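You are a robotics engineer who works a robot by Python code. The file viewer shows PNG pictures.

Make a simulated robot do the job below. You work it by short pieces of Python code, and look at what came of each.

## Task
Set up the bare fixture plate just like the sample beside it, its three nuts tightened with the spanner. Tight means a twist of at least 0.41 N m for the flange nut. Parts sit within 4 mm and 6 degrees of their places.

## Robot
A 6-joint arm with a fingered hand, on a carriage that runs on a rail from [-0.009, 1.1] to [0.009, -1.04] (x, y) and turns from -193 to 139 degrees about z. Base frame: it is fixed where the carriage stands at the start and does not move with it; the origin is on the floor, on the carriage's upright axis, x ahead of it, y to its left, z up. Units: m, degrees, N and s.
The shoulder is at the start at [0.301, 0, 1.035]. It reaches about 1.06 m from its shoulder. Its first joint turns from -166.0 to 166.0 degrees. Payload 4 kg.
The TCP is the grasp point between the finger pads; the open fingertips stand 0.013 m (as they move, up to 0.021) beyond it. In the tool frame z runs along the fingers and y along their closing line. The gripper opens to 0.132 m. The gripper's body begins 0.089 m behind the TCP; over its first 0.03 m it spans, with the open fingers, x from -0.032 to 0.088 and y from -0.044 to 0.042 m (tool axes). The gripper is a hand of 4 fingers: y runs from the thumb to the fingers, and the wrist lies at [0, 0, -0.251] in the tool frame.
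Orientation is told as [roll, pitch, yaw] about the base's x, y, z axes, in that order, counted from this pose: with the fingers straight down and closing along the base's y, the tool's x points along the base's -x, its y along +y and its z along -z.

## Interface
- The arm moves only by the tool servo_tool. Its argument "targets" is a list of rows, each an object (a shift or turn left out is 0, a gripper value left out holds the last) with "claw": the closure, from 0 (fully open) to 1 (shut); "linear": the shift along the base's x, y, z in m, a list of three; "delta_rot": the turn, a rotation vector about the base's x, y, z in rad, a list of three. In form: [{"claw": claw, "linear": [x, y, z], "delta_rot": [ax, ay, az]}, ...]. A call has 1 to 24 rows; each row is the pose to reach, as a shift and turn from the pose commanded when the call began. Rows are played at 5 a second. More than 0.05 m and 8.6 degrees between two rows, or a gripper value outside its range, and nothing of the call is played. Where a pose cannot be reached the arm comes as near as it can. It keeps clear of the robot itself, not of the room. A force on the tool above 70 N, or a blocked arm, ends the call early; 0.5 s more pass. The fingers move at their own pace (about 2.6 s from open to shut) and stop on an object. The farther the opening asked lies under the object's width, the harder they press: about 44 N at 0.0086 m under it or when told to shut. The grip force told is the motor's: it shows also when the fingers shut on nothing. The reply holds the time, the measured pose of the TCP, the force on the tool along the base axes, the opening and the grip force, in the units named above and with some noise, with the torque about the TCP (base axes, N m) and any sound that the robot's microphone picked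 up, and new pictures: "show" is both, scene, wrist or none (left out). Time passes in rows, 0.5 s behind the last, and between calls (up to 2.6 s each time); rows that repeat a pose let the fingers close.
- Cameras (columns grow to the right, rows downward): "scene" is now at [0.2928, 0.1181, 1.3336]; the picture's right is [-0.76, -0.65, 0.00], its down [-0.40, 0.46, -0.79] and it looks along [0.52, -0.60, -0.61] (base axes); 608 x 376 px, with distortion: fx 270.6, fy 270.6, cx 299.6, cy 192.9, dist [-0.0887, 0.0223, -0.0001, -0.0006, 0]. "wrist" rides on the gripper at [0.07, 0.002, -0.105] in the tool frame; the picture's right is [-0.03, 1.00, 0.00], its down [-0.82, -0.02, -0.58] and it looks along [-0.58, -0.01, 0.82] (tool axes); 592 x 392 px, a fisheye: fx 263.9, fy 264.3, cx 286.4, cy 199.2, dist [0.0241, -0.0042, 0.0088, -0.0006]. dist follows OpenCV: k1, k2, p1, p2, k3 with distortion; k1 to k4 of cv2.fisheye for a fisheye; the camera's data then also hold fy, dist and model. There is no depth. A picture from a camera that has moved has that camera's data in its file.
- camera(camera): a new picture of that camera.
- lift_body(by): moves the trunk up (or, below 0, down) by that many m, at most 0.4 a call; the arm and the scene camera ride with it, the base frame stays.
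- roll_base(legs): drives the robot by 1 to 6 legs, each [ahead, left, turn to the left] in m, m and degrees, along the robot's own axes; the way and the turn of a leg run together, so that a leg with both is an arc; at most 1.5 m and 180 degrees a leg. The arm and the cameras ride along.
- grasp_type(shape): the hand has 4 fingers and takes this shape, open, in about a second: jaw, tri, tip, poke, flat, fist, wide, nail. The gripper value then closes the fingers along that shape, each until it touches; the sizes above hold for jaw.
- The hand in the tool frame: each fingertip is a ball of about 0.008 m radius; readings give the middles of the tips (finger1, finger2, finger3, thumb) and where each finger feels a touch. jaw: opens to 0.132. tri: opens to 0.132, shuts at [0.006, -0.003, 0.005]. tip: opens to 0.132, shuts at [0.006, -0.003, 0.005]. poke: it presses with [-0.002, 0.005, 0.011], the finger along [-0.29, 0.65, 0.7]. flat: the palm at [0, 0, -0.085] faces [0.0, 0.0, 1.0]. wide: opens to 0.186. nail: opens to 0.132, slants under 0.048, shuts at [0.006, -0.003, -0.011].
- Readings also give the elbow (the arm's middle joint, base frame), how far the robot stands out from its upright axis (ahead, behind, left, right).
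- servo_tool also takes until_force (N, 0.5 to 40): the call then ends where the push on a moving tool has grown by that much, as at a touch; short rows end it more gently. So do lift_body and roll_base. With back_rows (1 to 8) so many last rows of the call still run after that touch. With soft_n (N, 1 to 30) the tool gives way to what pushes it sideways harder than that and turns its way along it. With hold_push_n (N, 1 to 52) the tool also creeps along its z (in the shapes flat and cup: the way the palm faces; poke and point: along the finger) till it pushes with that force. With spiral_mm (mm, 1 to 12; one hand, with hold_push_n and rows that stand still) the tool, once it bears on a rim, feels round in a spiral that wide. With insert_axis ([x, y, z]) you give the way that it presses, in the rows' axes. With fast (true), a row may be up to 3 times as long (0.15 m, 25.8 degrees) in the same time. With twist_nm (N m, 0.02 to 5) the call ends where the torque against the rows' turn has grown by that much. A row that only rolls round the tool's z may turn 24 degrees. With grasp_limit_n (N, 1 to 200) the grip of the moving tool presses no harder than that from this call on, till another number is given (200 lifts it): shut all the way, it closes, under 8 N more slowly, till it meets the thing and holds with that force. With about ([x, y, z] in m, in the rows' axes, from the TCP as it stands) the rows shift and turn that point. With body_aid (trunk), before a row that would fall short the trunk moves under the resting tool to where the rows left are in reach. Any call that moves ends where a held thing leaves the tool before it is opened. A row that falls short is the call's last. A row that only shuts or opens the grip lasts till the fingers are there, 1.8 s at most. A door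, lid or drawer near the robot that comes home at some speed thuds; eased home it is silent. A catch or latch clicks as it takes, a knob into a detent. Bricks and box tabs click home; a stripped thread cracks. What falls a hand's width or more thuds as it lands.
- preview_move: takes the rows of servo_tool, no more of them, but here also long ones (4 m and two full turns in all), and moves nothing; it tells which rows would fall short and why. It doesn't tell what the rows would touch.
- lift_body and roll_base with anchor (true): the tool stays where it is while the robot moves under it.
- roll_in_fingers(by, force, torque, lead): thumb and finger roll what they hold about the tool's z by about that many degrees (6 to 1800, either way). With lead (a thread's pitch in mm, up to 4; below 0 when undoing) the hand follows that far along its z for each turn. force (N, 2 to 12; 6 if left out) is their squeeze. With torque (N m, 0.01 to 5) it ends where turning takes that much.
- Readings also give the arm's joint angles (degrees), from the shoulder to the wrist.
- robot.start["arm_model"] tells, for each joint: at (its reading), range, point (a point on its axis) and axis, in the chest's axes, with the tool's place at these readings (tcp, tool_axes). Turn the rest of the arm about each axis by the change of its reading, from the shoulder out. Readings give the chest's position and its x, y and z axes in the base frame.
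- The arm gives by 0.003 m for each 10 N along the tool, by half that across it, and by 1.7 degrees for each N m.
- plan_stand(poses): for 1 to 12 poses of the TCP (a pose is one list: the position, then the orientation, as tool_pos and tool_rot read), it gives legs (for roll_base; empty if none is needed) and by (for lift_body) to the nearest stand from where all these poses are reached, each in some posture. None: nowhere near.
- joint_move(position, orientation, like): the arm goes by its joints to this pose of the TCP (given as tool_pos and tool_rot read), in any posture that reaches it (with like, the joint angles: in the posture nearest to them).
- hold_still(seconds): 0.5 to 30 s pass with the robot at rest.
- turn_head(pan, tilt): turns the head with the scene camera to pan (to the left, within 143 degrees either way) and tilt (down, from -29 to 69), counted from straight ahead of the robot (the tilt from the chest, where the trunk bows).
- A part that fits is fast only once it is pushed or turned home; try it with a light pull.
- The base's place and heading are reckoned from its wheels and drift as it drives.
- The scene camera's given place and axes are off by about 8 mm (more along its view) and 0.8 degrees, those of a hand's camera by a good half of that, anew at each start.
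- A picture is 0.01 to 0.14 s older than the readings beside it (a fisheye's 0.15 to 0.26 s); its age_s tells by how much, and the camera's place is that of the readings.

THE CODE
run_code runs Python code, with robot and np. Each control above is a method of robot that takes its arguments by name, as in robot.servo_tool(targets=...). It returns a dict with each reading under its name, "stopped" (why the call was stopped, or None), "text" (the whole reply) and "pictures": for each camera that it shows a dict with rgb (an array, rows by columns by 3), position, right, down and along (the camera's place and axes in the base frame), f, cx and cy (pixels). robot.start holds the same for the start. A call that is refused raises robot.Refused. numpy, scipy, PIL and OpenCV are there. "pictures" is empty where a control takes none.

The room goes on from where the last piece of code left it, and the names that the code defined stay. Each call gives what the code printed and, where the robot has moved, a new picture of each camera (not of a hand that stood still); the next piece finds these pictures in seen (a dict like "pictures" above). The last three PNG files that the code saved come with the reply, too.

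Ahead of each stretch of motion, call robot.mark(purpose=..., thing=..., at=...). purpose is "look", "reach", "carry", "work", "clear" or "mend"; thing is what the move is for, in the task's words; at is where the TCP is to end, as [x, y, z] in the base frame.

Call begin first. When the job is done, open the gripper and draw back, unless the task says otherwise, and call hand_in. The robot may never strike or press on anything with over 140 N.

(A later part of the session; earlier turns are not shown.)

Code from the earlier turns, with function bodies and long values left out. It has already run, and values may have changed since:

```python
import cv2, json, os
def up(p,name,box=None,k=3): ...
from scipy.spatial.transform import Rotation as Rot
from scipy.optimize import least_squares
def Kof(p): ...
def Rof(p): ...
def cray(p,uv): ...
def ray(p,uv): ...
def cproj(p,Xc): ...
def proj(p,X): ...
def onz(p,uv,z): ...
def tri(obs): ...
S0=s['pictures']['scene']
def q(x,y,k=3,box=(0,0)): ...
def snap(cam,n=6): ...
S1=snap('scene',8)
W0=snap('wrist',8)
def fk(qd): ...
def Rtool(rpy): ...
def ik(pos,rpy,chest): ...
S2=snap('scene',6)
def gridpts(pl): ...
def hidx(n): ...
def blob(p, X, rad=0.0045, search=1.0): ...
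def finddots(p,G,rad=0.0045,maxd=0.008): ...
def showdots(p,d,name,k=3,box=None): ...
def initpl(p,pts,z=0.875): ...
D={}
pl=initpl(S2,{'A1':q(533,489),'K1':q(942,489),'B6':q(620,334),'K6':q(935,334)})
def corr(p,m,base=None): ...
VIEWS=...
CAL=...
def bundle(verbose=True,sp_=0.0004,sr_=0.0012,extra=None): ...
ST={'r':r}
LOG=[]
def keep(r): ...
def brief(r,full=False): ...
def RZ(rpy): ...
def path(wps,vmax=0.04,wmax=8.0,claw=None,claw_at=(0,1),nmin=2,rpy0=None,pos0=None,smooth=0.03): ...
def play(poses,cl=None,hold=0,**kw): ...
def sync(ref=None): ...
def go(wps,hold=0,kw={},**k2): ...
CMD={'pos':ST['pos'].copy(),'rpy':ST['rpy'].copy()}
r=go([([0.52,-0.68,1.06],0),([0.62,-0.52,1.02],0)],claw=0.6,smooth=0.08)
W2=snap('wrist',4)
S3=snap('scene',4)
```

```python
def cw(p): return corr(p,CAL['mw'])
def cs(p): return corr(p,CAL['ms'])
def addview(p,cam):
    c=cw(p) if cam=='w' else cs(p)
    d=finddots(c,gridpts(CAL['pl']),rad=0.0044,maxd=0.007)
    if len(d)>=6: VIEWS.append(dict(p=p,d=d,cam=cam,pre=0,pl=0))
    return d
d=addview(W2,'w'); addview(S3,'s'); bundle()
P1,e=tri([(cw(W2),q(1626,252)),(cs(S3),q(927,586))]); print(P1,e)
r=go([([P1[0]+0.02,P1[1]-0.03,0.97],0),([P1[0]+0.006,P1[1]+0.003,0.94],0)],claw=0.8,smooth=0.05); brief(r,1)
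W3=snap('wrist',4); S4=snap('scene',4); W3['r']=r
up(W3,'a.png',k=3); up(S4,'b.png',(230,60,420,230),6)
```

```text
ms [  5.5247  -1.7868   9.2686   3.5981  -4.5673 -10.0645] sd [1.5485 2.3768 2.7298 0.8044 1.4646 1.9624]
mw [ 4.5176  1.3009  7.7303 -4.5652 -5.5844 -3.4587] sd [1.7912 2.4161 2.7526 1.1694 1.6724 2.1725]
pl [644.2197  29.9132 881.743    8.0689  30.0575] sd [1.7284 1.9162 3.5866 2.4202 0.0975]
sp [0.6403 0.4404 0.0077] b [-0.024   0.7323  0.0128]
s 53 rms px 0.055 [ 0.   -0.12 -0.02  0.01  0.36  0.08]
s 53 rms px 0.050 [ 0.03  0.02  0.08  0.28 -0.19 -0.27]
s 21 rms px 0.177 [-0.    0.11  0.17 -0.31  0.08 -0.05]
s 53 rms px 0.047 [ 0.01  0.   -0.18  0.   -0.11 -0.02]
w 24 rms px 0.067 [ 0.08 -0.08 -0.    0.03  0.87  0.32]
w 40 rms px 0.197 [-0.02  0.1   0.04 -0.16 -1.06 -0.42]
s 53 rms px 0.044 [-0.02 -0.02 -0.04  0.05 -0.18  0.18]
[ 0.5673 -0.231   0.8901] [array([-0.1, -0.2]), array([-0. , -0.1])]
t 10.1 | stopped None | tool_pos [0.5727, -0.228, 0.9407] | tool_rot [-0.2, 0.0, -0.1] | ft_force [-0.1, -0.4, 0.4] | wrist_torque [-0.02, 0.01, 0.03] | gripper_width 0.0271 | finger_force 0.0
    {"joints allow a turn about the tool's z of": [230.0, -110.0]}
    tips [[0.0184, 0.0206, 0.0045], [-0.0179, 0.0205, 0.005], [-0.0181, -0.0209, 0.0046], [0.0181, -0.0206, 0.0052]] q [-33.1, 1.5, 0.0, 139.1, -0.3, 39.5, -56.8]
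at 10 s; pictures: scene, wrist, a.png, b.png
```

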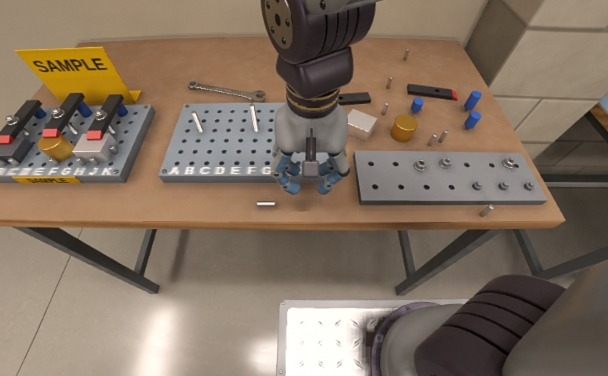

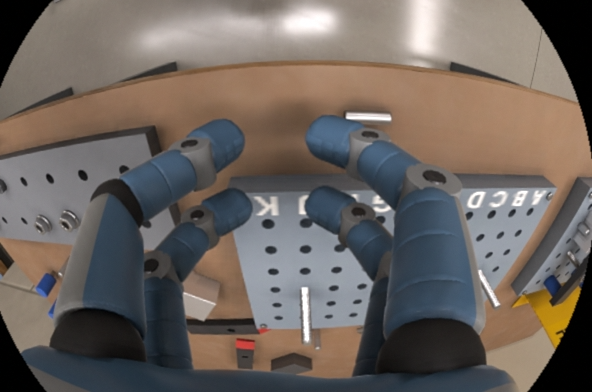

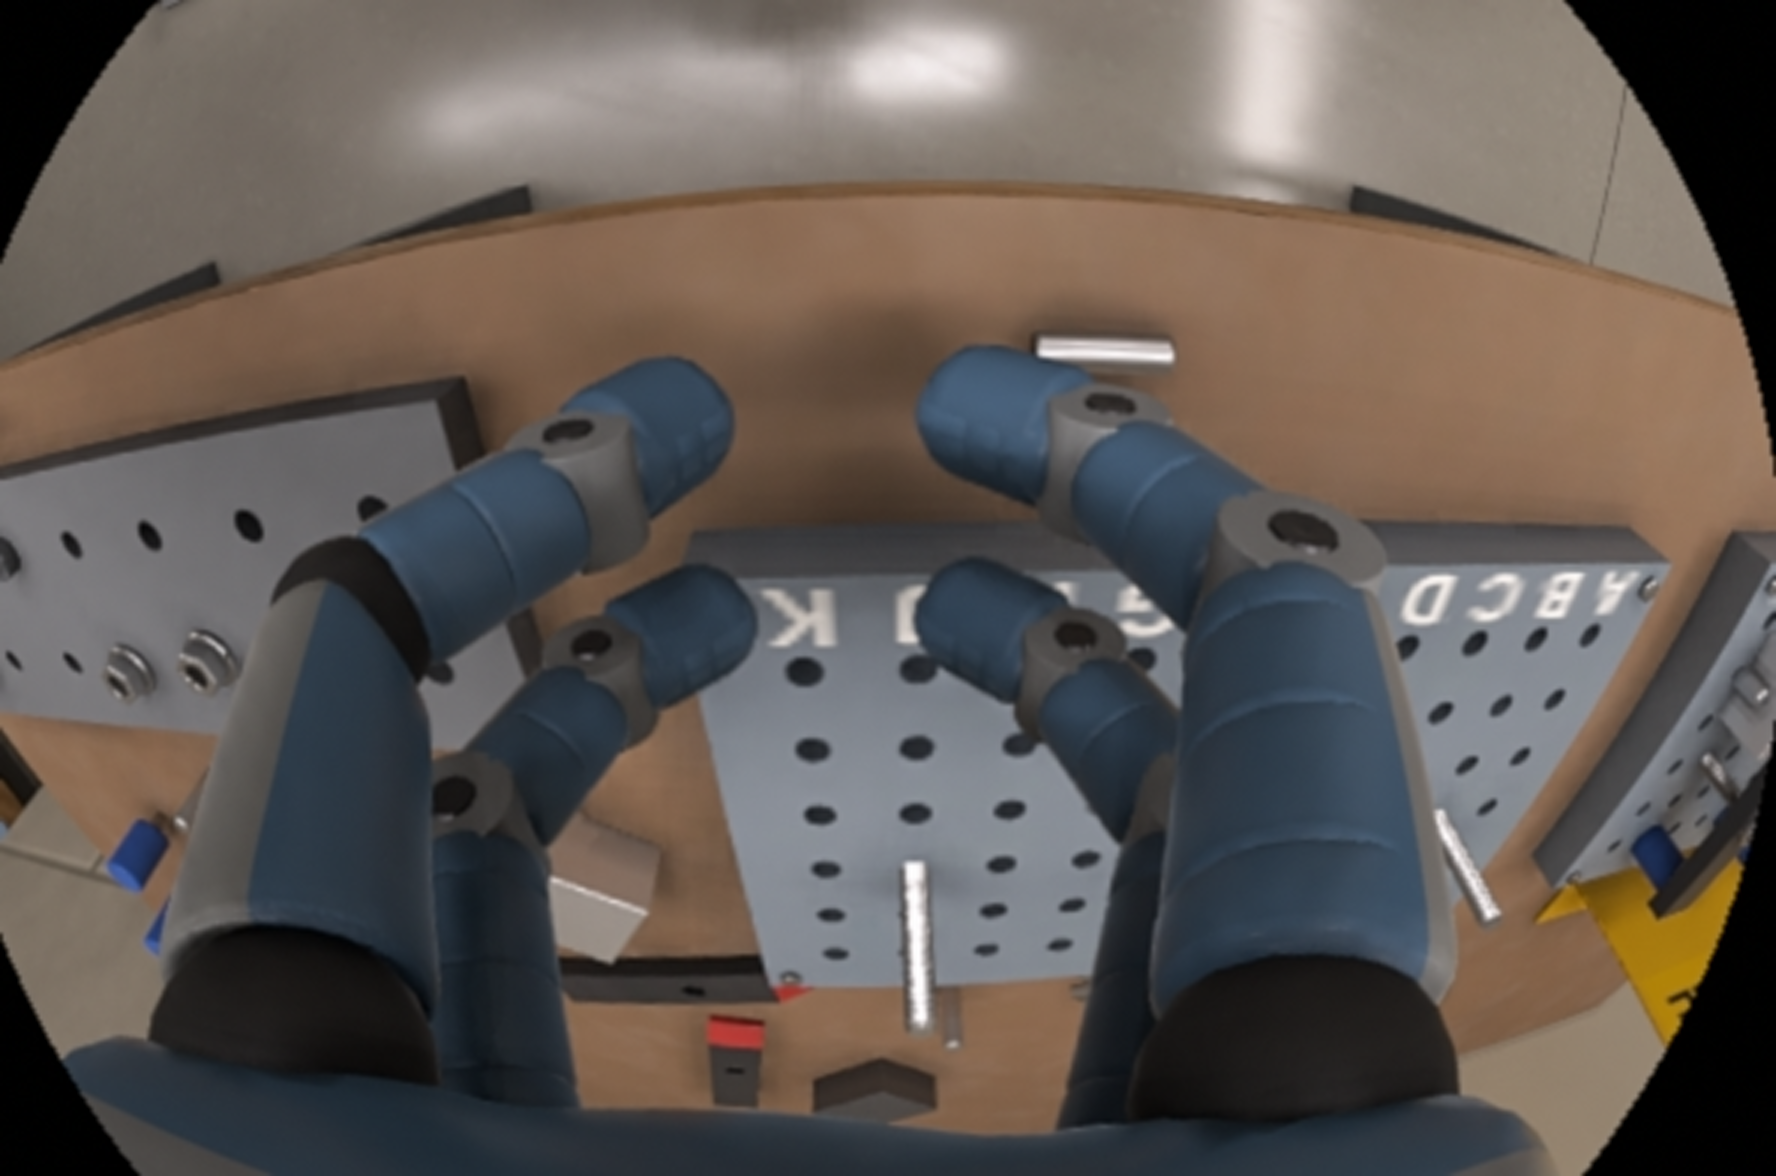

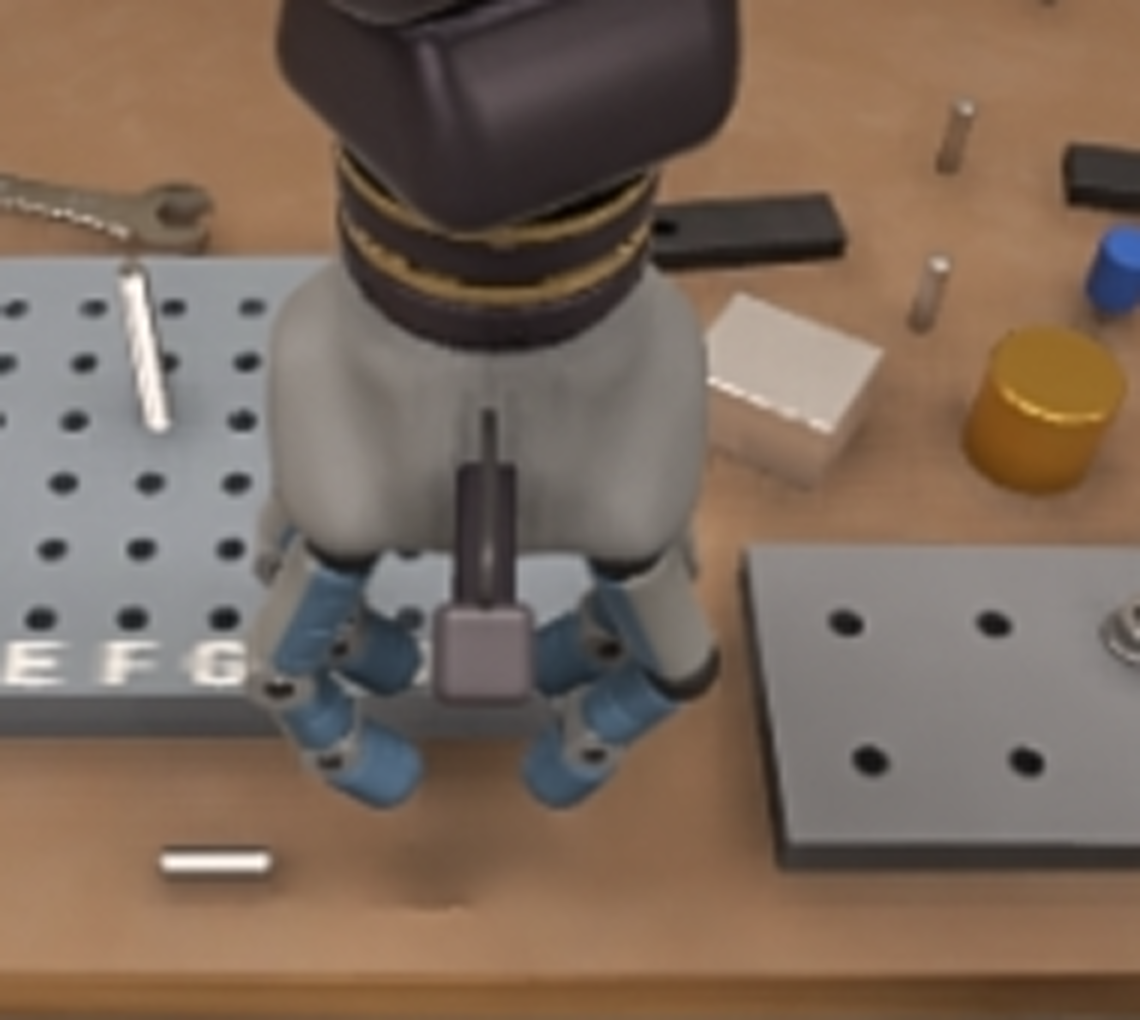

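```python
print(r['text'])
P_,cl=path([([P1[0]+0.02,P1[1]-0.03,0.97],0),([P1[0]+0.006,P1[1]+0.003,0.94],0)],claw=0.8,smooth=0.05,pos0=np.array([0.62,-0.52,1.02]),rpy0=np.zeros(3)); print(P_)
d=addview(W3,'w'); addview(S4,'s'); bundle()
def toolR(r): return Rtool(r['tool_rot'])
tips=np.array(r['tool_pos'])+np.array(r['fingertips'])@toolR(r).T
print(tips); print((proj(cs(S4),tips)-[230,60]+.5)*6); print((proj(cw(W3),tips)+.5)*3)
for a,b in [((1036,349),(270,862)),((1174,352),(161,862))]:
    print(tri([(cw(W3),q(*a)),(cs(S4),q(*b,6,(230,60)))]))
```

```text
t: 10.1
tool_pos: [0.5727, -0.228, 0.9407]
tool_rot: [-0.2, 0.0, -0.1]
ft_force: [-0.1, -0.4, 0.4]
wrist_torque: [-0.02, 0.01, 0.03]
gripper_width: 0.0271
finger_force: 0.0
shape: tip
fingertips: [[0.0184, 0.0206, 0.0045], [-0.0179, 0.0205, 0.005], [-0.0181, -0.0209, 0.0046], [0.0181, -0.0206, 0.0052]]
joint angles: [-33.1, 1.5, 0.0, 139.1, -0.3, 39.5, -56.8]
elbow: [0.3457, -0.3718, 1.4563]
joints allow a turn about the tool's z of: [230.0, -110.0]
trunk travel left (down, up): [-0.35, 0.278]
robot x, y, heading: [0.0027, -0.4004, -0.0]
stands out: [0.633, 0.3, 1.732, 0.87]
chest position: [0.3032, -0.4001, 1.0348]
chest axes: [[1.0, -0.0015, 0.0], [0.0015, 1.0, 0.0], [0.0, 0.0, 1.0]]
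head pan, tilt: [0.0, 57.9]
[[ 0.6185 -0.5085  1.0178  0.      0.      0.    ]
 [ 0.6154 -0.4836  1.013   0.      0.      0.    ]
 [ 0.6106 -0.4452  1.0056  0.      0.      0.    ]
 [ 0.6057 -0.4069  0.9982  0.      0.      0.    ]
 [ 0.6009 -0.3685  0.9908  0.      0.      0.    ]
 [ 0.596  -0.3302  0.9834  0.      0.      0.    ]
 [ 0.591  -0.2919  0.9755  0.      0.      0.    ]
 [ 0.584  -0.2555  0.9627  0.      0.      0.    ]
 [ 0.5768 -0.2363  0.9476  0.      0.      0.    ]
 [ 0.5733 -0.228   0.94    0.      0.      0.    ]]
ms [  5.7745  -1.1272   9.3743   3.4573  -6.0942 -12.6071] sd [1.5445 2.3442 2.7532 0.7428 1.035  1.3201]
mw [ 5.7348  1.2517  8.4806 -5.1225 -3.2716 -5.9905] sd [1.6013 2.4223 2.6789 0.9352 1.1901 1.4294]
pl [642.0594  29.8375 882.3531  11.1624  29.9723] sd [1.2244 1.6464 3.4754 1.5242 0.0481]
sp [0.6372 0.4392 0.0108] b [-0.807  -0.5706  0.1422]
s 53 rms px 0.055 [-0.01 -0.15 -0.04  0.11 -0.02  0.53]
s 53 rms px 0.050 [-0.    0.17  0.02  0.05 -0.12 -0.16]
s 21 rms px 0.177 [-0.    0.12  0.19 -0.34  0.07 -0.05]
s 53 rms px 0.047 [ 0.05 -0.   -0.13  0.05 -0.03 -0.08]
w 24 rms px 0.066 [ 0.03  0.04  0.02 -0.06  0.43  0.54]
w 40 rms px 0.200 [-0.02 -0.12 -0.4   0.44 -0.93 -0.37]
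s 53 rms px 0.044 [ 0.01 -0.02  0.01  0.09 -0.1   0.12]
w 23 rms px 0.049 [ 0.06  0.09  0.43 -0.52  0.35 -0.32]
s 39 rms px 0.167 [-0.02 -0.11 -0.04  0.06  0.14 -0.46]
[[ 0.5543 -0.2074  0.9361]
 [ 0.5906 -0.2075  0.9356]
 [ 0.5908 -0.2489  0.9362]
 [ 0.5546 -0.2486  0.9356]]
[[393.3632 759.0868]
 [396.8377 651.7105]
 [545.5436 651.9068]
 [547.9626 761.3492]]
[[967.0471 433.1521]
 [955.296  631.9864]
 [710.9756 637.9554]
 [683.096  440.1628]]
(array([ 0.5752, -0.1712,  0.8387]), [array([6.8, 3.4]), array([2.8, 1.5])])
(array([ 0.5757, -0.133 ,  0.8361]), [array([3.7, 3.7]), array([1.5, 1.6])])
at 10 s; pictures: none, as the robot has not moved
```

```python
W3b=snap('wrist',3); S4b=snap('scene',3)
print(np.abs(W3b['rgb'].astype(int)-W3['rgb']).max(),np.abs(S4b['rgb'].astype(int)-S4['rgb']).max())
for z in (0.855,0.861,0.866):
    print(z,onz(cw(W3),[q(1036,349),q(1174,352)],z).ravel(),onz(cs(S4),[q(270,862,6,(230,60)),q(161,862,6,(230,60))],z).ravel())
print(onz(cs(S3),[q(926,613)],0.857), onz(cw(W2),[q(1572,233)],0.857))
up(W3b,'a.png',(230,70,420,200),8)
up(S4b,'b.png',(240,170,340,230),14)
up(S3,'c.png',(240,170,340,230),14)
```

```text
5 3
0.855 [ 0.5673 -0.1806  0.855   0.5667 -0.1446  0.855 ] [ 0.569  -0.1675  0.855   0.5685 -0.1332  0.855 ]
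0.861 [ 0.5654 -0.1819  0.861   0.5648 -0.147   0.861 ] [ 0.5655 -0.1682  0.861   0.565  -0.1344  0.861 ]
0.866 [ 0.5638 -0.183   0.866   0.5632 -0.1491  0.866 ] [ 0.5626 -0.1687  0.866   0.5621 -0.1353  0.866 ]
[[ 0.567  -0.2309  0.857 ]] [[ 0.5676 -0.2275  0.857 ]]
at 10 s; pictures: a.png, b.png, c.png
```

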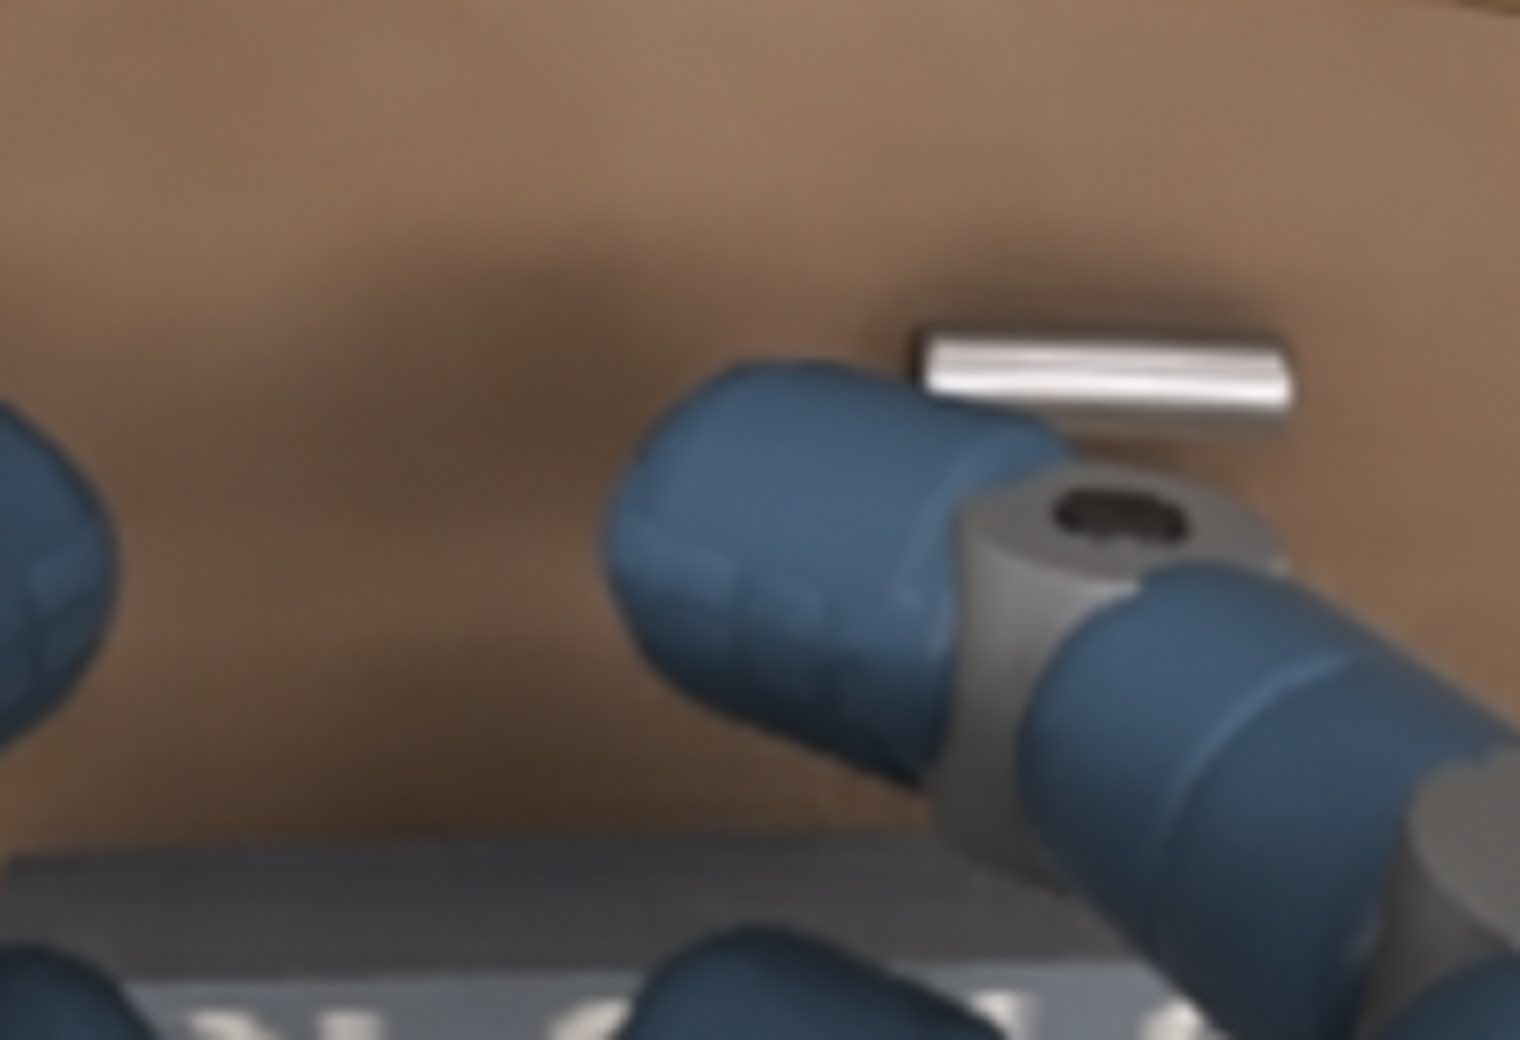

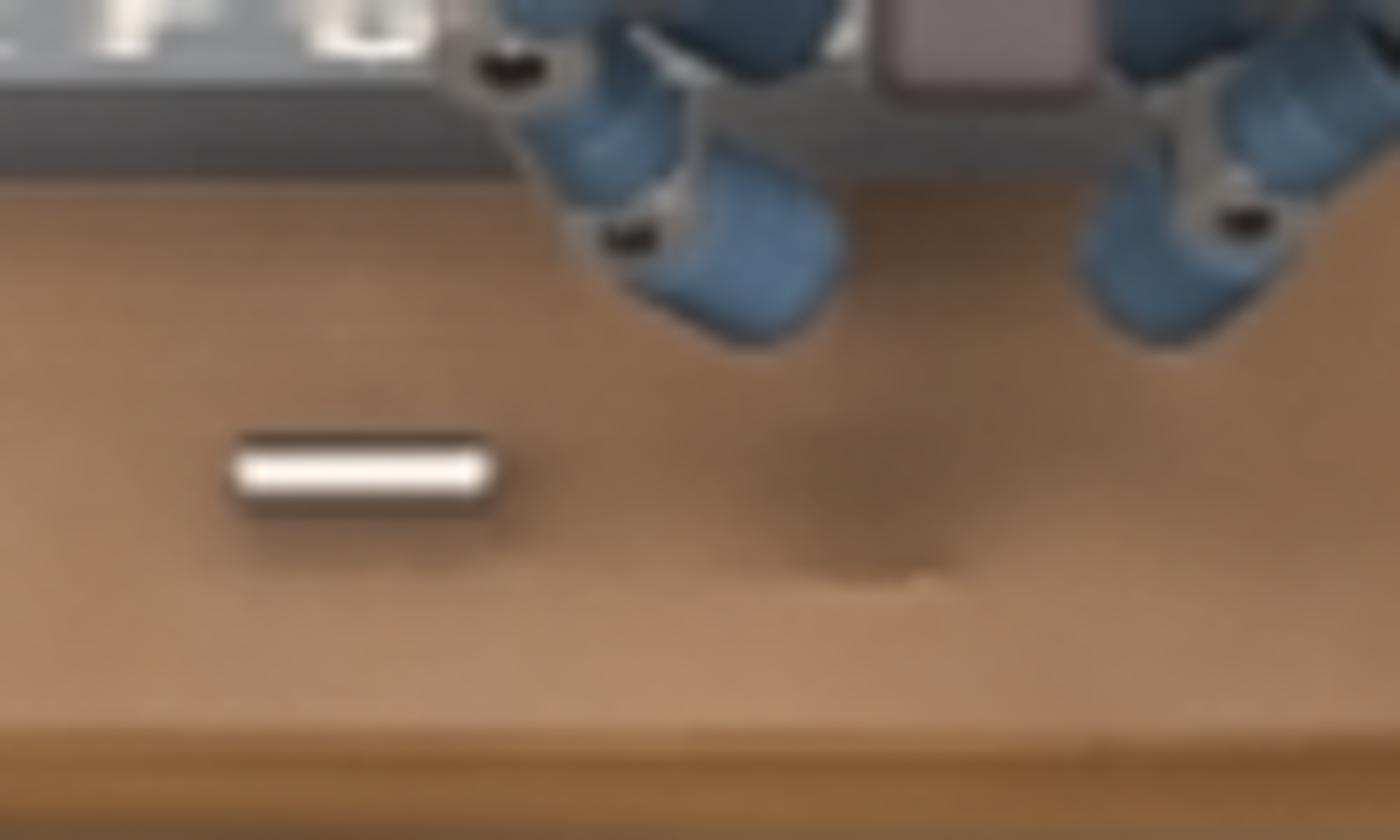

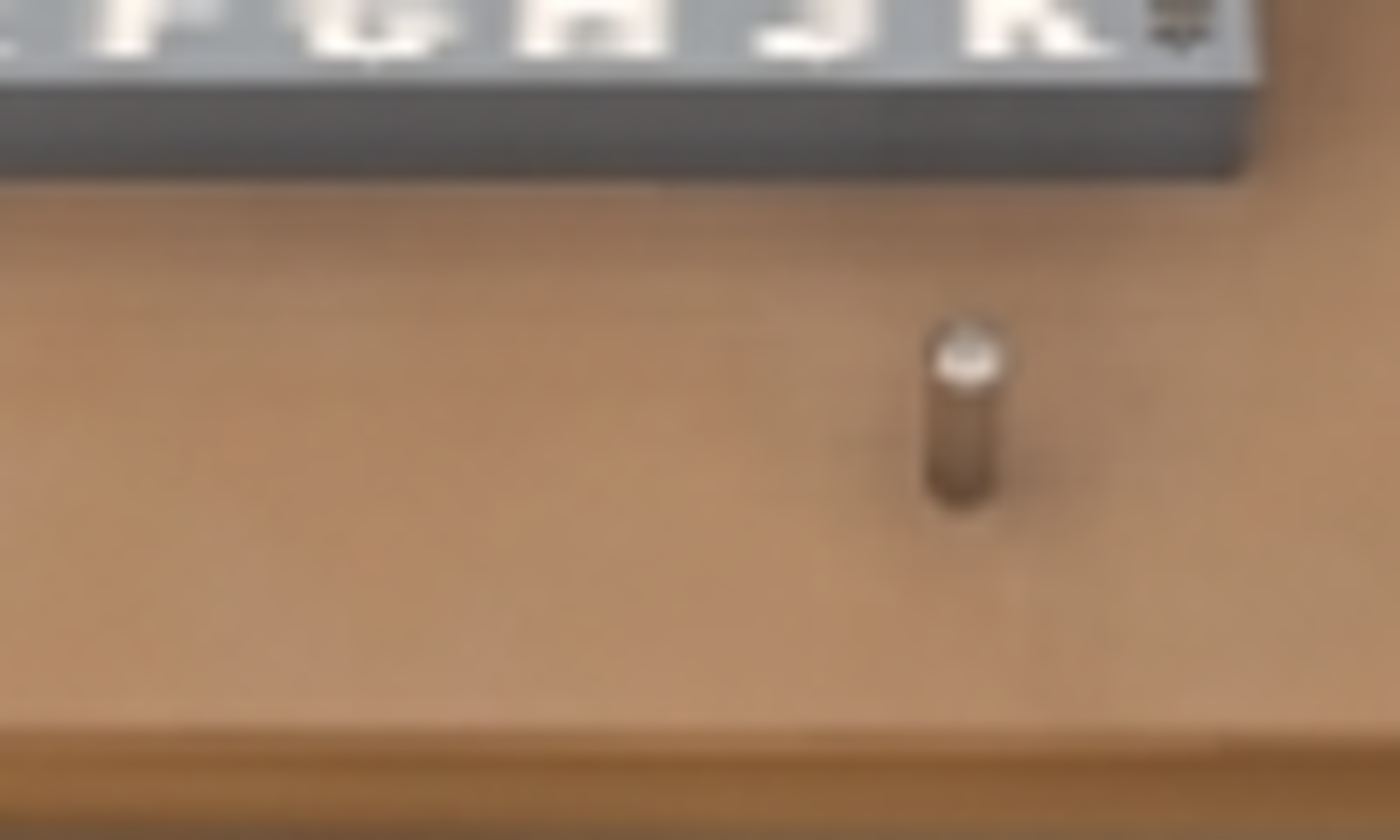

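```python
r=keep(robot.hold_still(seconds=0.5)); brief(r,1)
W3b=snap('wrist',3); S4b=snap('scene',3); W3b['r']=r
print(W3b['age_s'],S4b['age_s'],W3b['position'],W3['position'])
up(W3b,'a.png',(230,70,460,200),6)
up(S4b,'b.png',(220,170,340,230),10)
```

```text
t 10.8 | stopped None | tool_pos [0.5728, -0.2283, 0.941] | tool_rot [0.0, 0.0, 0.0] | ft_force [-0.6, 0.0, -0.8] | wrist_torque [0.01, 0.0, 0.0] | gripper_width 0.0271 | finger_force 0.0
    {'mean force': [-0.08, 0.16, 0.09]}
    tips [[0.0184, 0.0206, 0.0045], [-0.0179, 0.0205, 0.005], [-0.0181, -0.0209, 0.0046], [0.0181, -0.0206, 0.0052]] q [-32.9, 1.4, 0.0, 139.1, 0.0, 39.5, -57.1]
0.194 0.046 [ 0.5027 -0.2266  1.0467] [ 0.5026 -0.2264  1.0466]
at 11 s; pictures: scene, wrist, a.png, b.png
```

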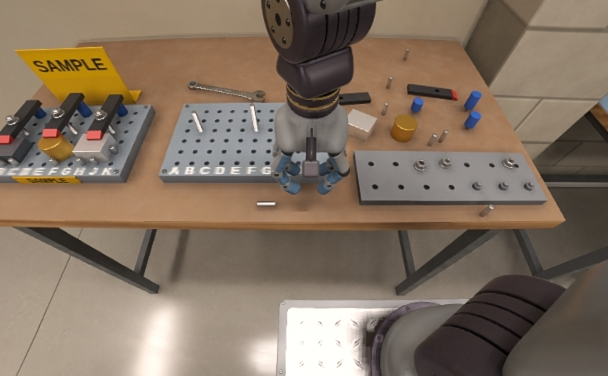

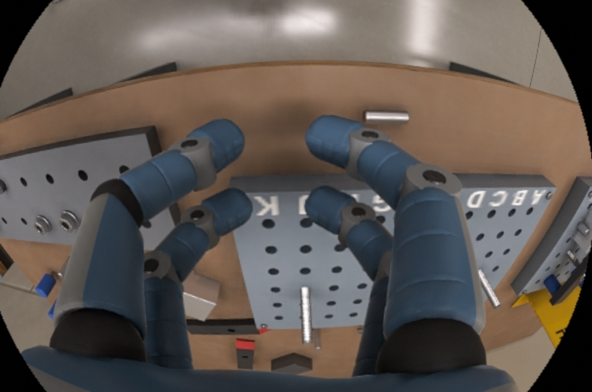

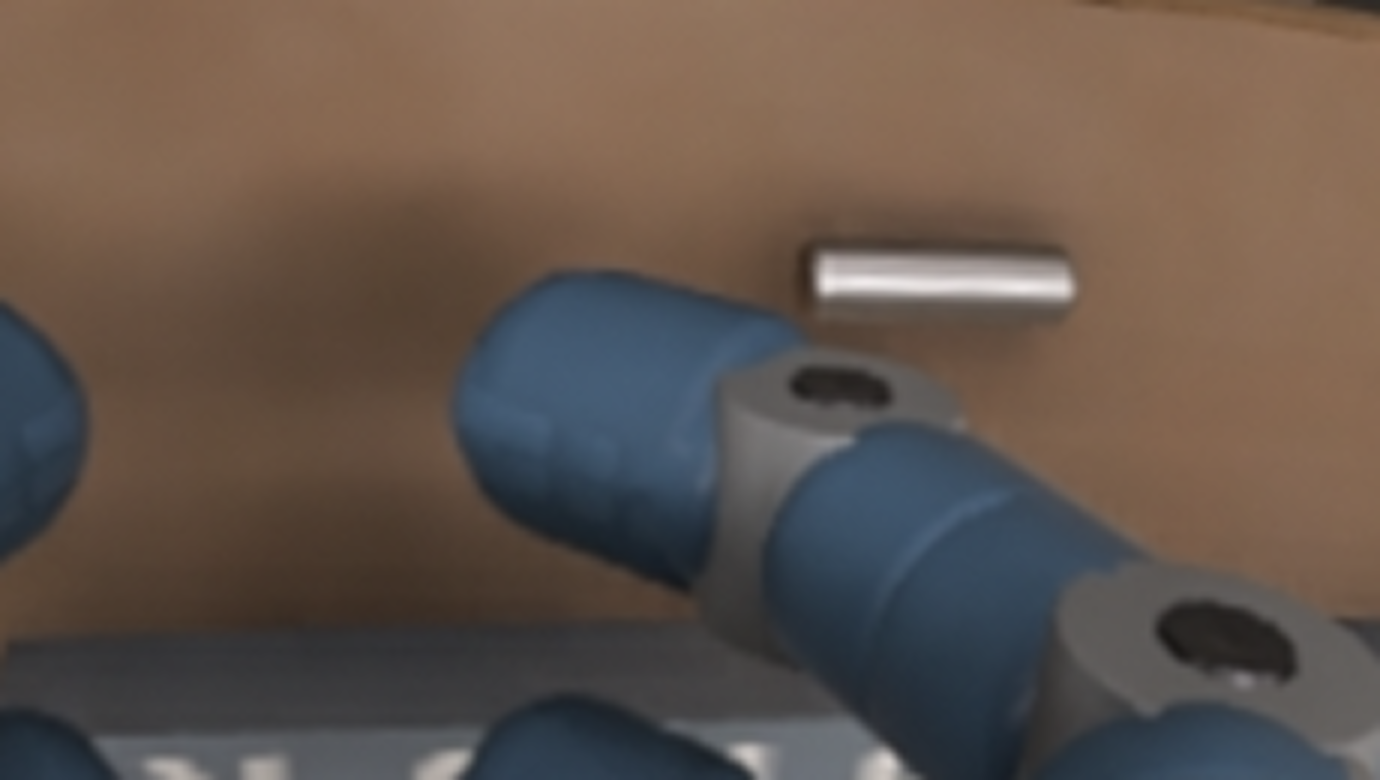

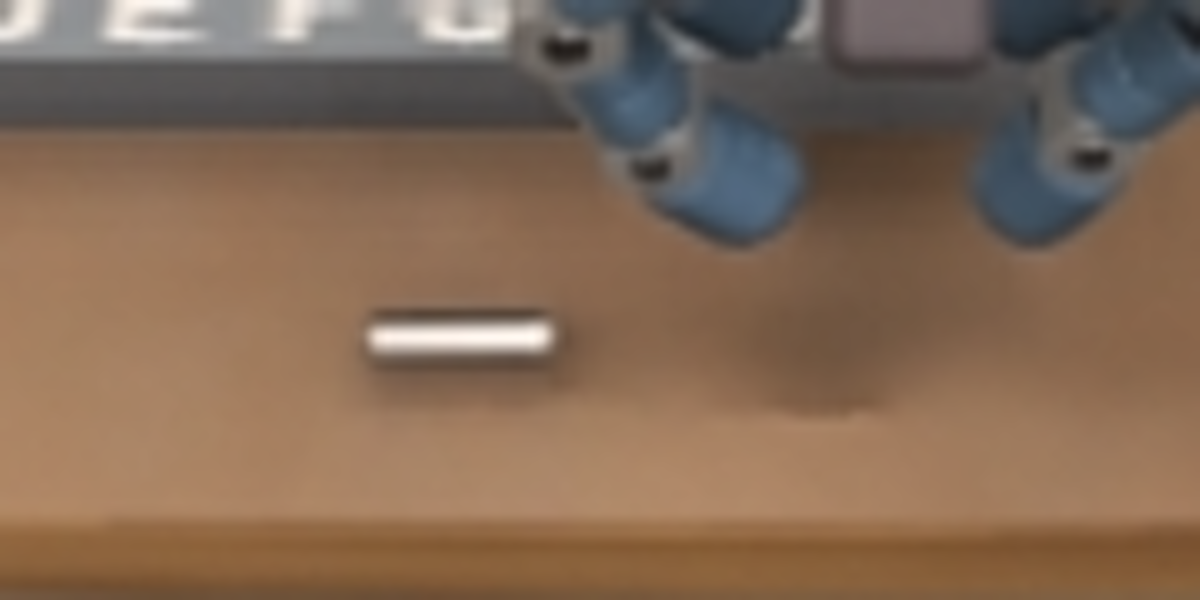

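```python
VIEWS[:]=[v for v in VIEWS if v['p'] is not W3 and v['p'] is not W2 and v['p'] is not S4]
addview(W3b,'w'); bundle()
# tool frame from the reported camera pose
def mount_from(p):
    r=p['r']; Rt=Rtool(r['tool_rot']); return Rt.T@(p['position']-np.array(r['tool_pos'])),Rt.T@Rof(p)
for p in (W2,W3,W3b): print(mount_from(p)[0],Rot.from_matrix(mount_from(p)[1]).as_rotvec(degrees=True))
def topview(c,z,x0,x1,y0,y1,res=0.0005):
    xs=np.arange(x1,x0,-res); ys=np.arange(y1,y0,-res); gy,gx=np.meshgrid(ys,xs)
    uv=proj(c,np.c_[gx.ravel(),gy.ravel(),np.full(gx.size,z)]).astype(np.float32)
    return cv2.remap(c['rgb'],uv[:,0].reshape(gx.shape),uv[:,1].reshape(gx.shape),cv2.INTER_CUBIC)
up(S3,'a.png',(270,40,500,160),8)
up(S3,'b.png',(340,130,560,230),8)
up(S3,'c.png',(150,65,340,195),8)
```

```text
ms [  5.6007  -1.1492   9.2859   3.5861  -5.5881 -11.4514] sd [1.5513 2.3589 2.7783 0.8044 1.1599 1.5172]
mw [ 5.3216  1.4164  8.6839 -5.0974 -1.6529 -3.9726] sd [1.615  2.4303 2.6949 1.1571 1.5098 1.7112]
pl [642.2668  29.6277 882.653    9.6533  29.9646] sd [1.2859 1.6682 3.5008 1.8686 0.0601]
sp [0.6378 0.4389 0.009 ] b [-0.6686 -0.3607 -0.3298]
s 53 rms px 0.055 [-0.01 -0.15 -0.04  0.1   0.08  0.21]
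s 53 rms px 0.050 [ 0.03  0.04  0.07  0.25 -0.18 -0.47]
s 21 rms px 0.177 [-0.    0.11  0.18 -0.32  0.11 -0.07]
s 53 rms px 0.047 [ 0.02  0.01 -0.17 -0.02 -0.    0.01]
w 24 rms px 0.064 [ 0.06 -0.08 -0.02  0.21  0.08  0.12]
s 53 rms px 0.044 [-0.02 -0.01 -0.03  0.03 -0.07  0.21]
w 24 rms px 0.044 [ 0.02  0.11  0.06 -0.36 -0.13 -0.23]
[ 0.0697  0.0007 -0.1054] [-27.3131 -27.9525  88.1759]
[ 0.0701  0.0011 -0.1059] [-27.4985 -27.9272  88.3291]
[ 0.0701  0.0017 -0.1057] [-27.3473 -28.0666  88.3832]
at 11 s; pictures: a.png, b.png, c.png
```

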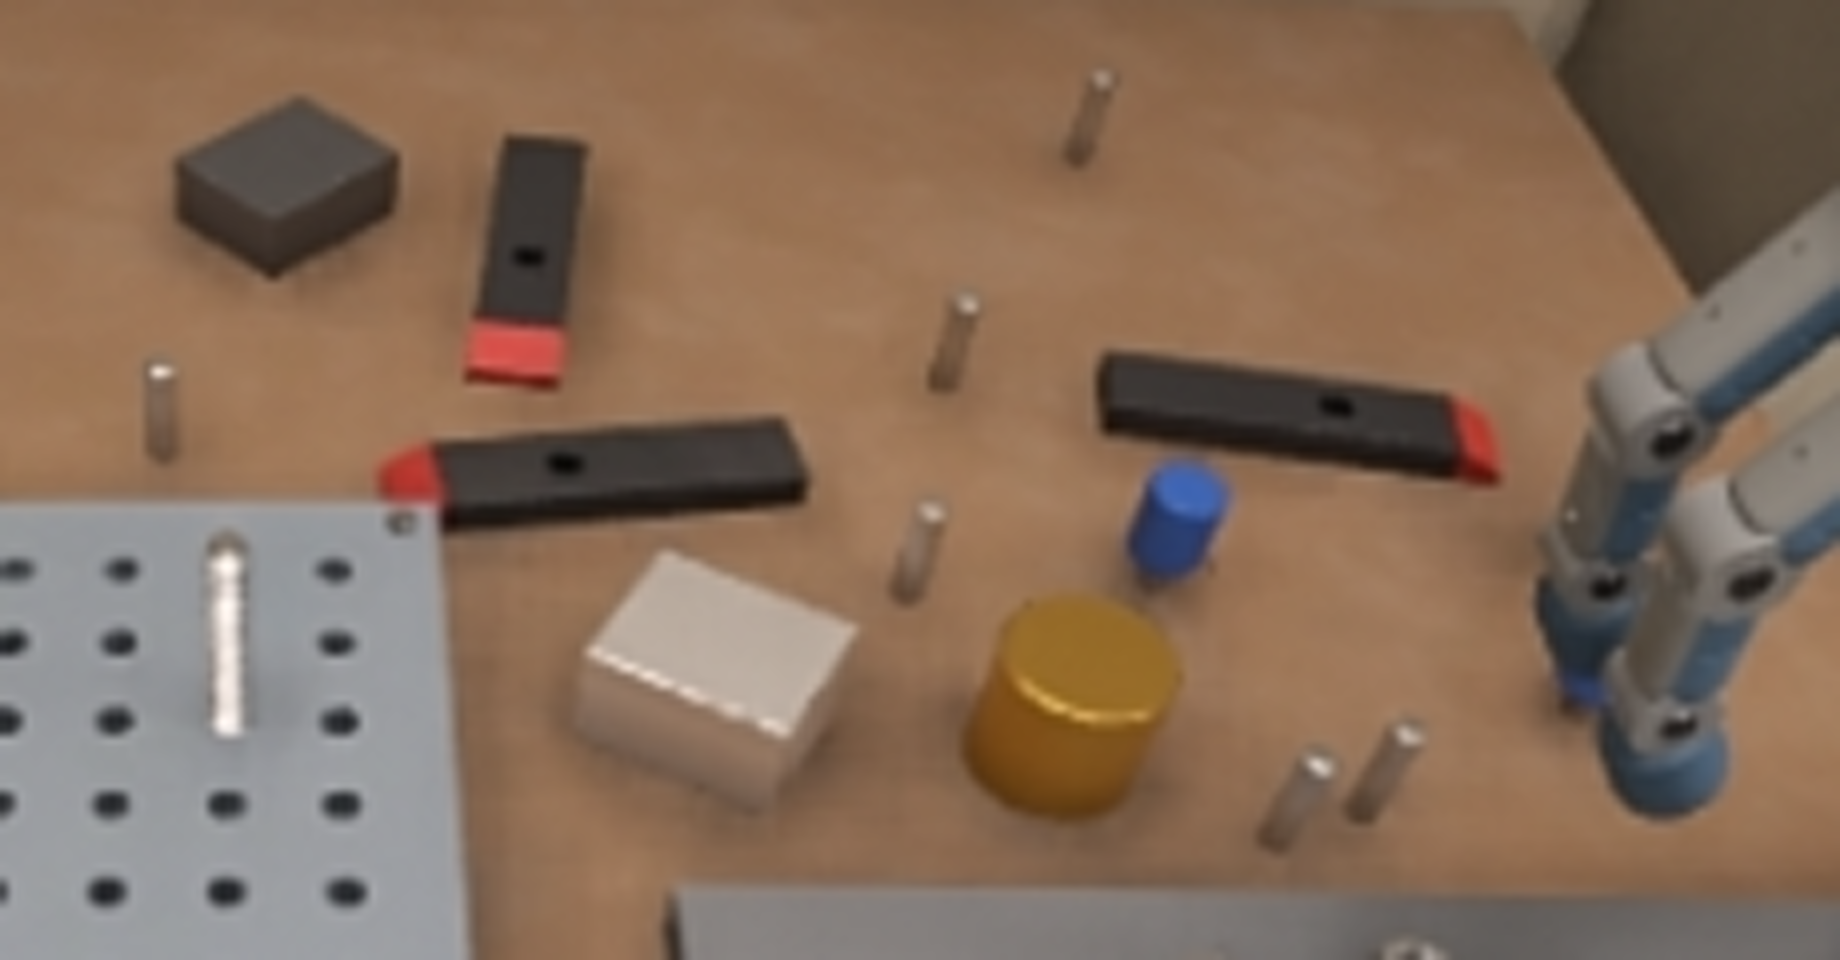

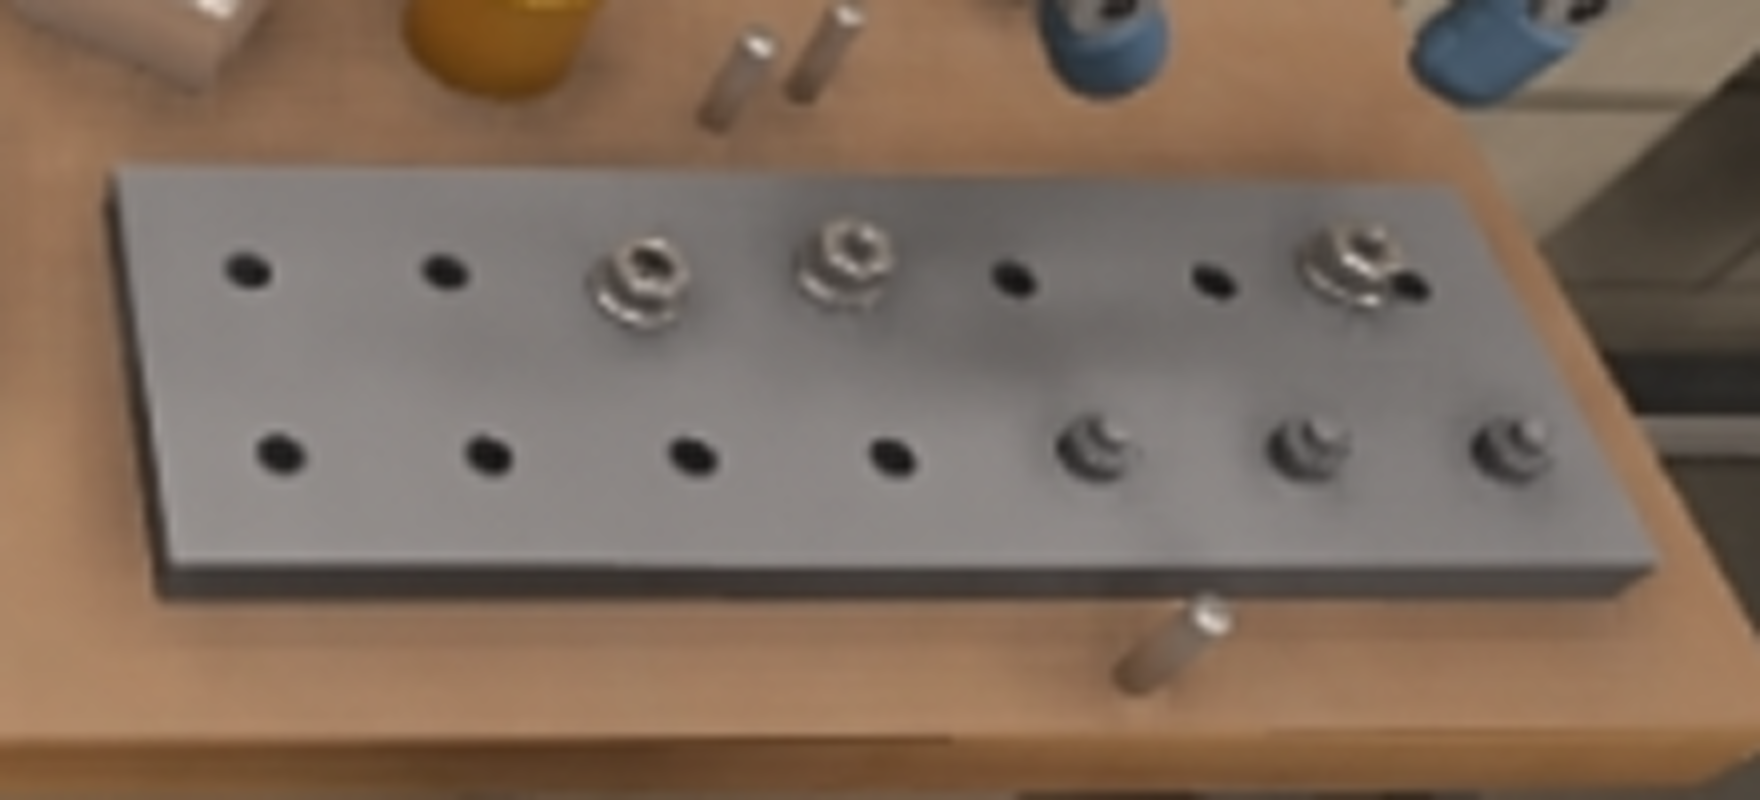

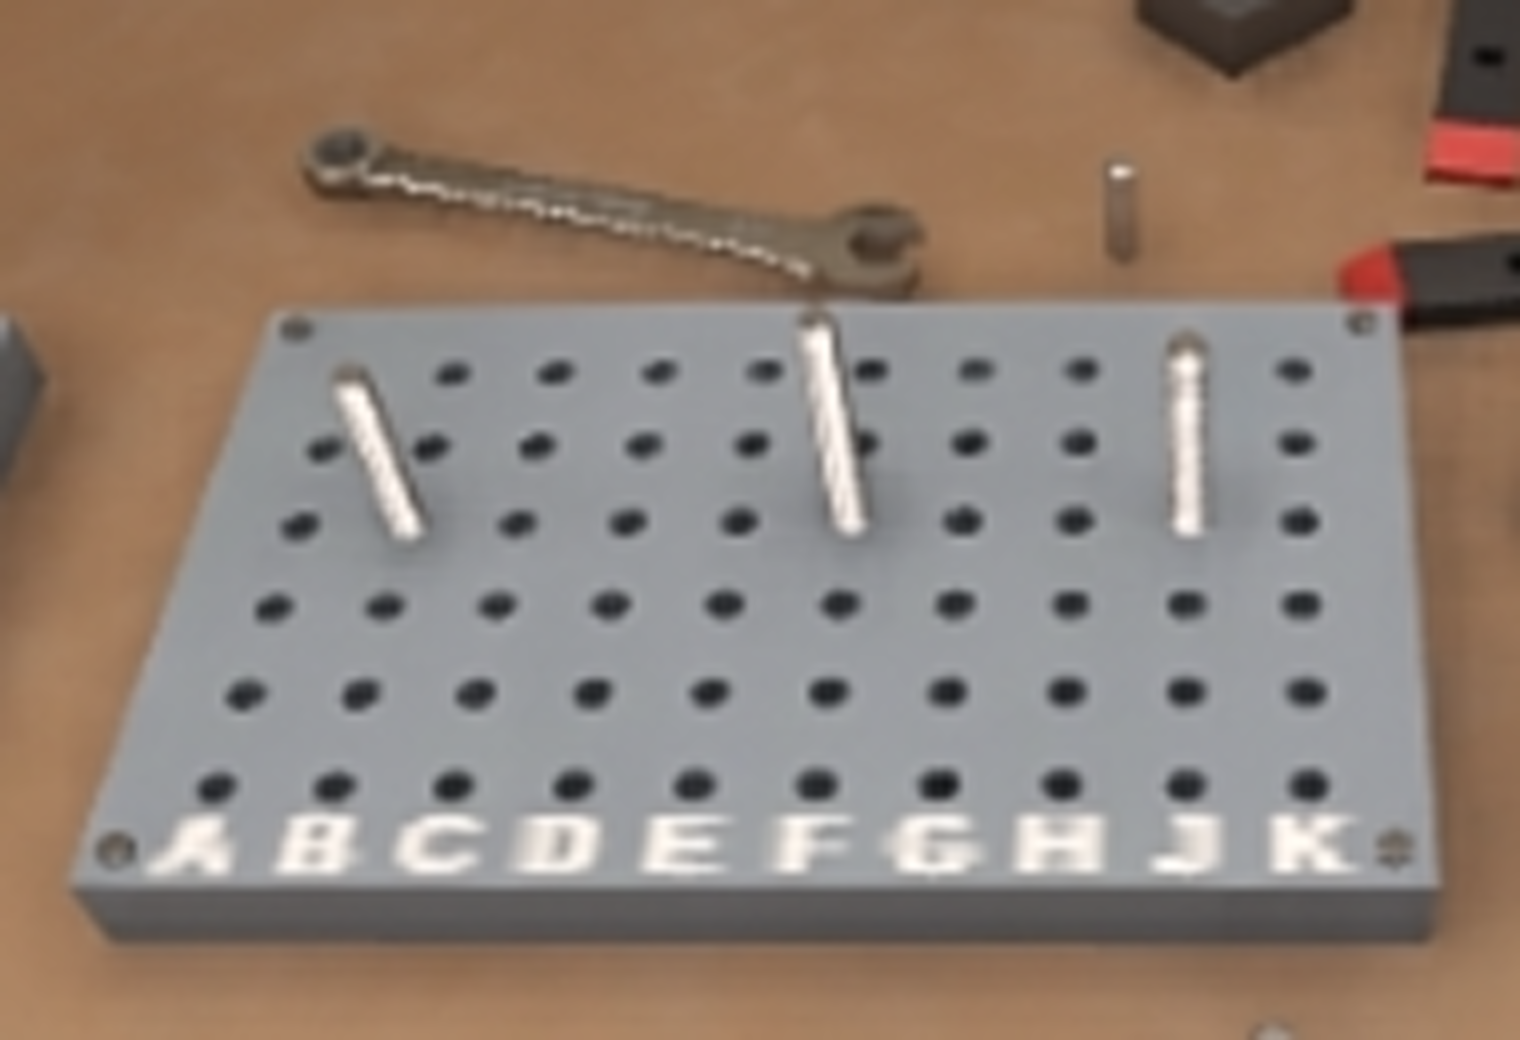

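```python
c3=cs(S3); c1=corr(S1,CAL['ms'],CAL['b']); c0=corr(S0,CAL['ms'],CAL['b']); c2=cs(S2)
ZP=CAL['pl'][2]; G=gridpts(CAL['pl'])
def zat(c,uv,xy):
    d=ray(c,uv)[0]; o=c['position']; t=((np.array(xy[:2])-o[:2])@d[:2])/(d[:2]@d[:2]); return o[2]+t*d[2]
qa=lambda x,y:q(x,y,8,(270,40)); qb=lambda x,y:q(x,y,8,(340,130)); qc=lambda x,y:q(x,y,8,(150,65))
for t_,b_ in [((72,888),(108,941)),((1440,888),(1433,941))]:
    X=onz(c3,qc(*t_),ZP)[0]; print('corner',X,ZP-zat(c3,qc(*b_),X))
print('back corners',onz(c3,[qc(272,312),qc(1399,302)],ZP))
for n,uv in [('B4',(349,374)),('F4',(815,316)),('J4',(1186,342))]: print('stud',n,G[hidx(n)],zat(c3,qc(*uv),G[hidx(n)])-ZP)
ZT=ZP-0.024
for n,tp,ft in [('p2',qa(161,369),qa(163,451)),('p3',qa(1102,79),qa(1078,156)),('p4',qa(966,302),qa(944,383)),('p5',qa(932,510),qa(908,592)),('p6',qa(1317,763),qa(1276,840)),('p7',qa(1407,733),qa(1363,811)),('p8',qb(1211,613),qb(1136,679))]:
    X=onz(c3,ft,ZT)[0]; print(n,X,zat(c3,tp,X)-ZT,onz(c3,tp,ZT+0.034)[0])
def rect(c,pts,z):
    X=onz(c,pts,z)[:,:2]; e=np.roll(X,-1,0)-X
    return X.mean(0),np.linalg.norm(e,axis=1),np.degrees(np.arctan2(e[:,1],e[:,0]))
for n,pts,fb in [('dark',[qa(274,216),qa(401,156),qa(301,96),qa(175,161)],qa(273,279)),('alu',[qa(783,741),qa(858,628),qa(669,548),qa(584,654)],qa(763,813))]:
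    X=onz(c3,fb,ZT)[0]; z=zat(c3,pts[0],X); print(n,'h',z-ZT,rect(c3,pts,z))
print('rack',onz(c3,[qb(168,566),qb(1658,565),qb(1455,183),qb(117,166)],ZT+.014), zat(c3,qb(160,601),onz(c3,qb(168,566),ZT+.014)[0])-ZT)
# finger joints, in the tool frame
r3=W3b['r']; Rt=Rtool(r3['tool_rot']); cw3=cw(W3b)
def intool(c,uv,x,r):
    Rt=Rtool(r['tool_rot']); o=Rt.T@(c['position']-np.array(r['tool_pos'])); d=Rt.T@ray(c,uv)[0]; return o+d*(x-o[0])/d[0]
for n,uv,x in [('dip1',(1110,404),.027),('pip1',(1303,530),.028),('dip2',(1075,633),-.009),('dipT',(568,430),.027),('dip3',(590,643),-.009),('pip3',(453,795),-.008)]: print(n,intool(cw3,q(*uv),x,r3))
print(tri([(cw3,q(1110,404)),(cs(S4b),q(330,762,6,(230,60)))])[0]-r3['tool_pos'],tri([(cw3,q(1303,530)),(cs(S4b),q(278,690,6,(230,60)))])[0]-r3['tool_pos'])
```

```text
corner [0.6113 0.0575 0.8827] 0.022021209302575673
corner [ 0.6146 -0.2706  0.8827] 0.021918199651615566
back corners [[ 0.8203  0.0611  0.8827]
 [ 0.8246 -0.2693  0.8827]]
stud B4 [0.7324 0.0005 0.8827] 0.051914102150178665
stud F4 [ 0.7336 -0.1193  0.8827] 0.06826970381399644
stud J4 [ 0.7345 -0.2092  0.8827] 0.06015243511323021
p2 [ 0.8774 -0.1869  0.8587] 0.03015442794305545 [ 0.8721 -0.1874  0.8927]
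p3 [ 1.0571 -0.5155  0.8587] 0.029623525007609453 [ 1.0493 -0.5119  0.8927]
p4 [ 0.9193 -0.4407  0.8587] 0.030119617249113273 [ 0.9138 -0.4377  0.8927]
p5 [ 0.8174 -0.4116  0.8587] 0.03043412285154068 [ 0.8133 -0.4093  0.8927]
p6 [ 0.7205 -0.4995  0.8587] 0.029679073113373255 [ 0.7166 -0.4959  0.8927]
p7 [ 0.7323 -0.5279  0.8587] 0.029998495686585414 [ 0.7286 -0.5243  0.8927]
p8 [ 0.5465 -0.5594  0.8587] 0.03100169393273522 [ 0.5451 -0.5566  0.8927]
dark h 0.023559266421259606 (array([ 1.0048, -0.2259]), array([0.0565, 0.0502, 0.0598, 0.0465]), array([ -49.5777,   42.1923,  134.22  , -133.8217]))
alu h 0.02746063005960231 (array([ 0.7643, -0.3446]), array([0.0516, 0.0585, 0.052 , 0.0594]), array([ -31.2076,   57.4615,  147.7838, -122.1649]))
rack [[ 0.5669 -0.3261  0.8727]
 [ 0.5707 -0.6962  0.8727]
 [ 0.692  -0.6975  0.8727]
 [ 0.6871 -0.3262  0.8727]] -0.0012843614009411253
dip1 [ 0.027   0.0379 -0.0058]
pip1 [ 0.028   0.0487 -0.0392]
dip2 [-0.009   0.0372 -0.0074]
dipT [ 0.027  -0.0315 -0.01  ]
dip3 [-0.009  -0.0369 -0.008 ]
pip3 [-0.008  -0.0471 -0.0404]
[-0.0283  0.0368  0.0085] [-0.0291  0.0476  0.0407]
at 11 s; pictures: none, as the robot has not moved
```

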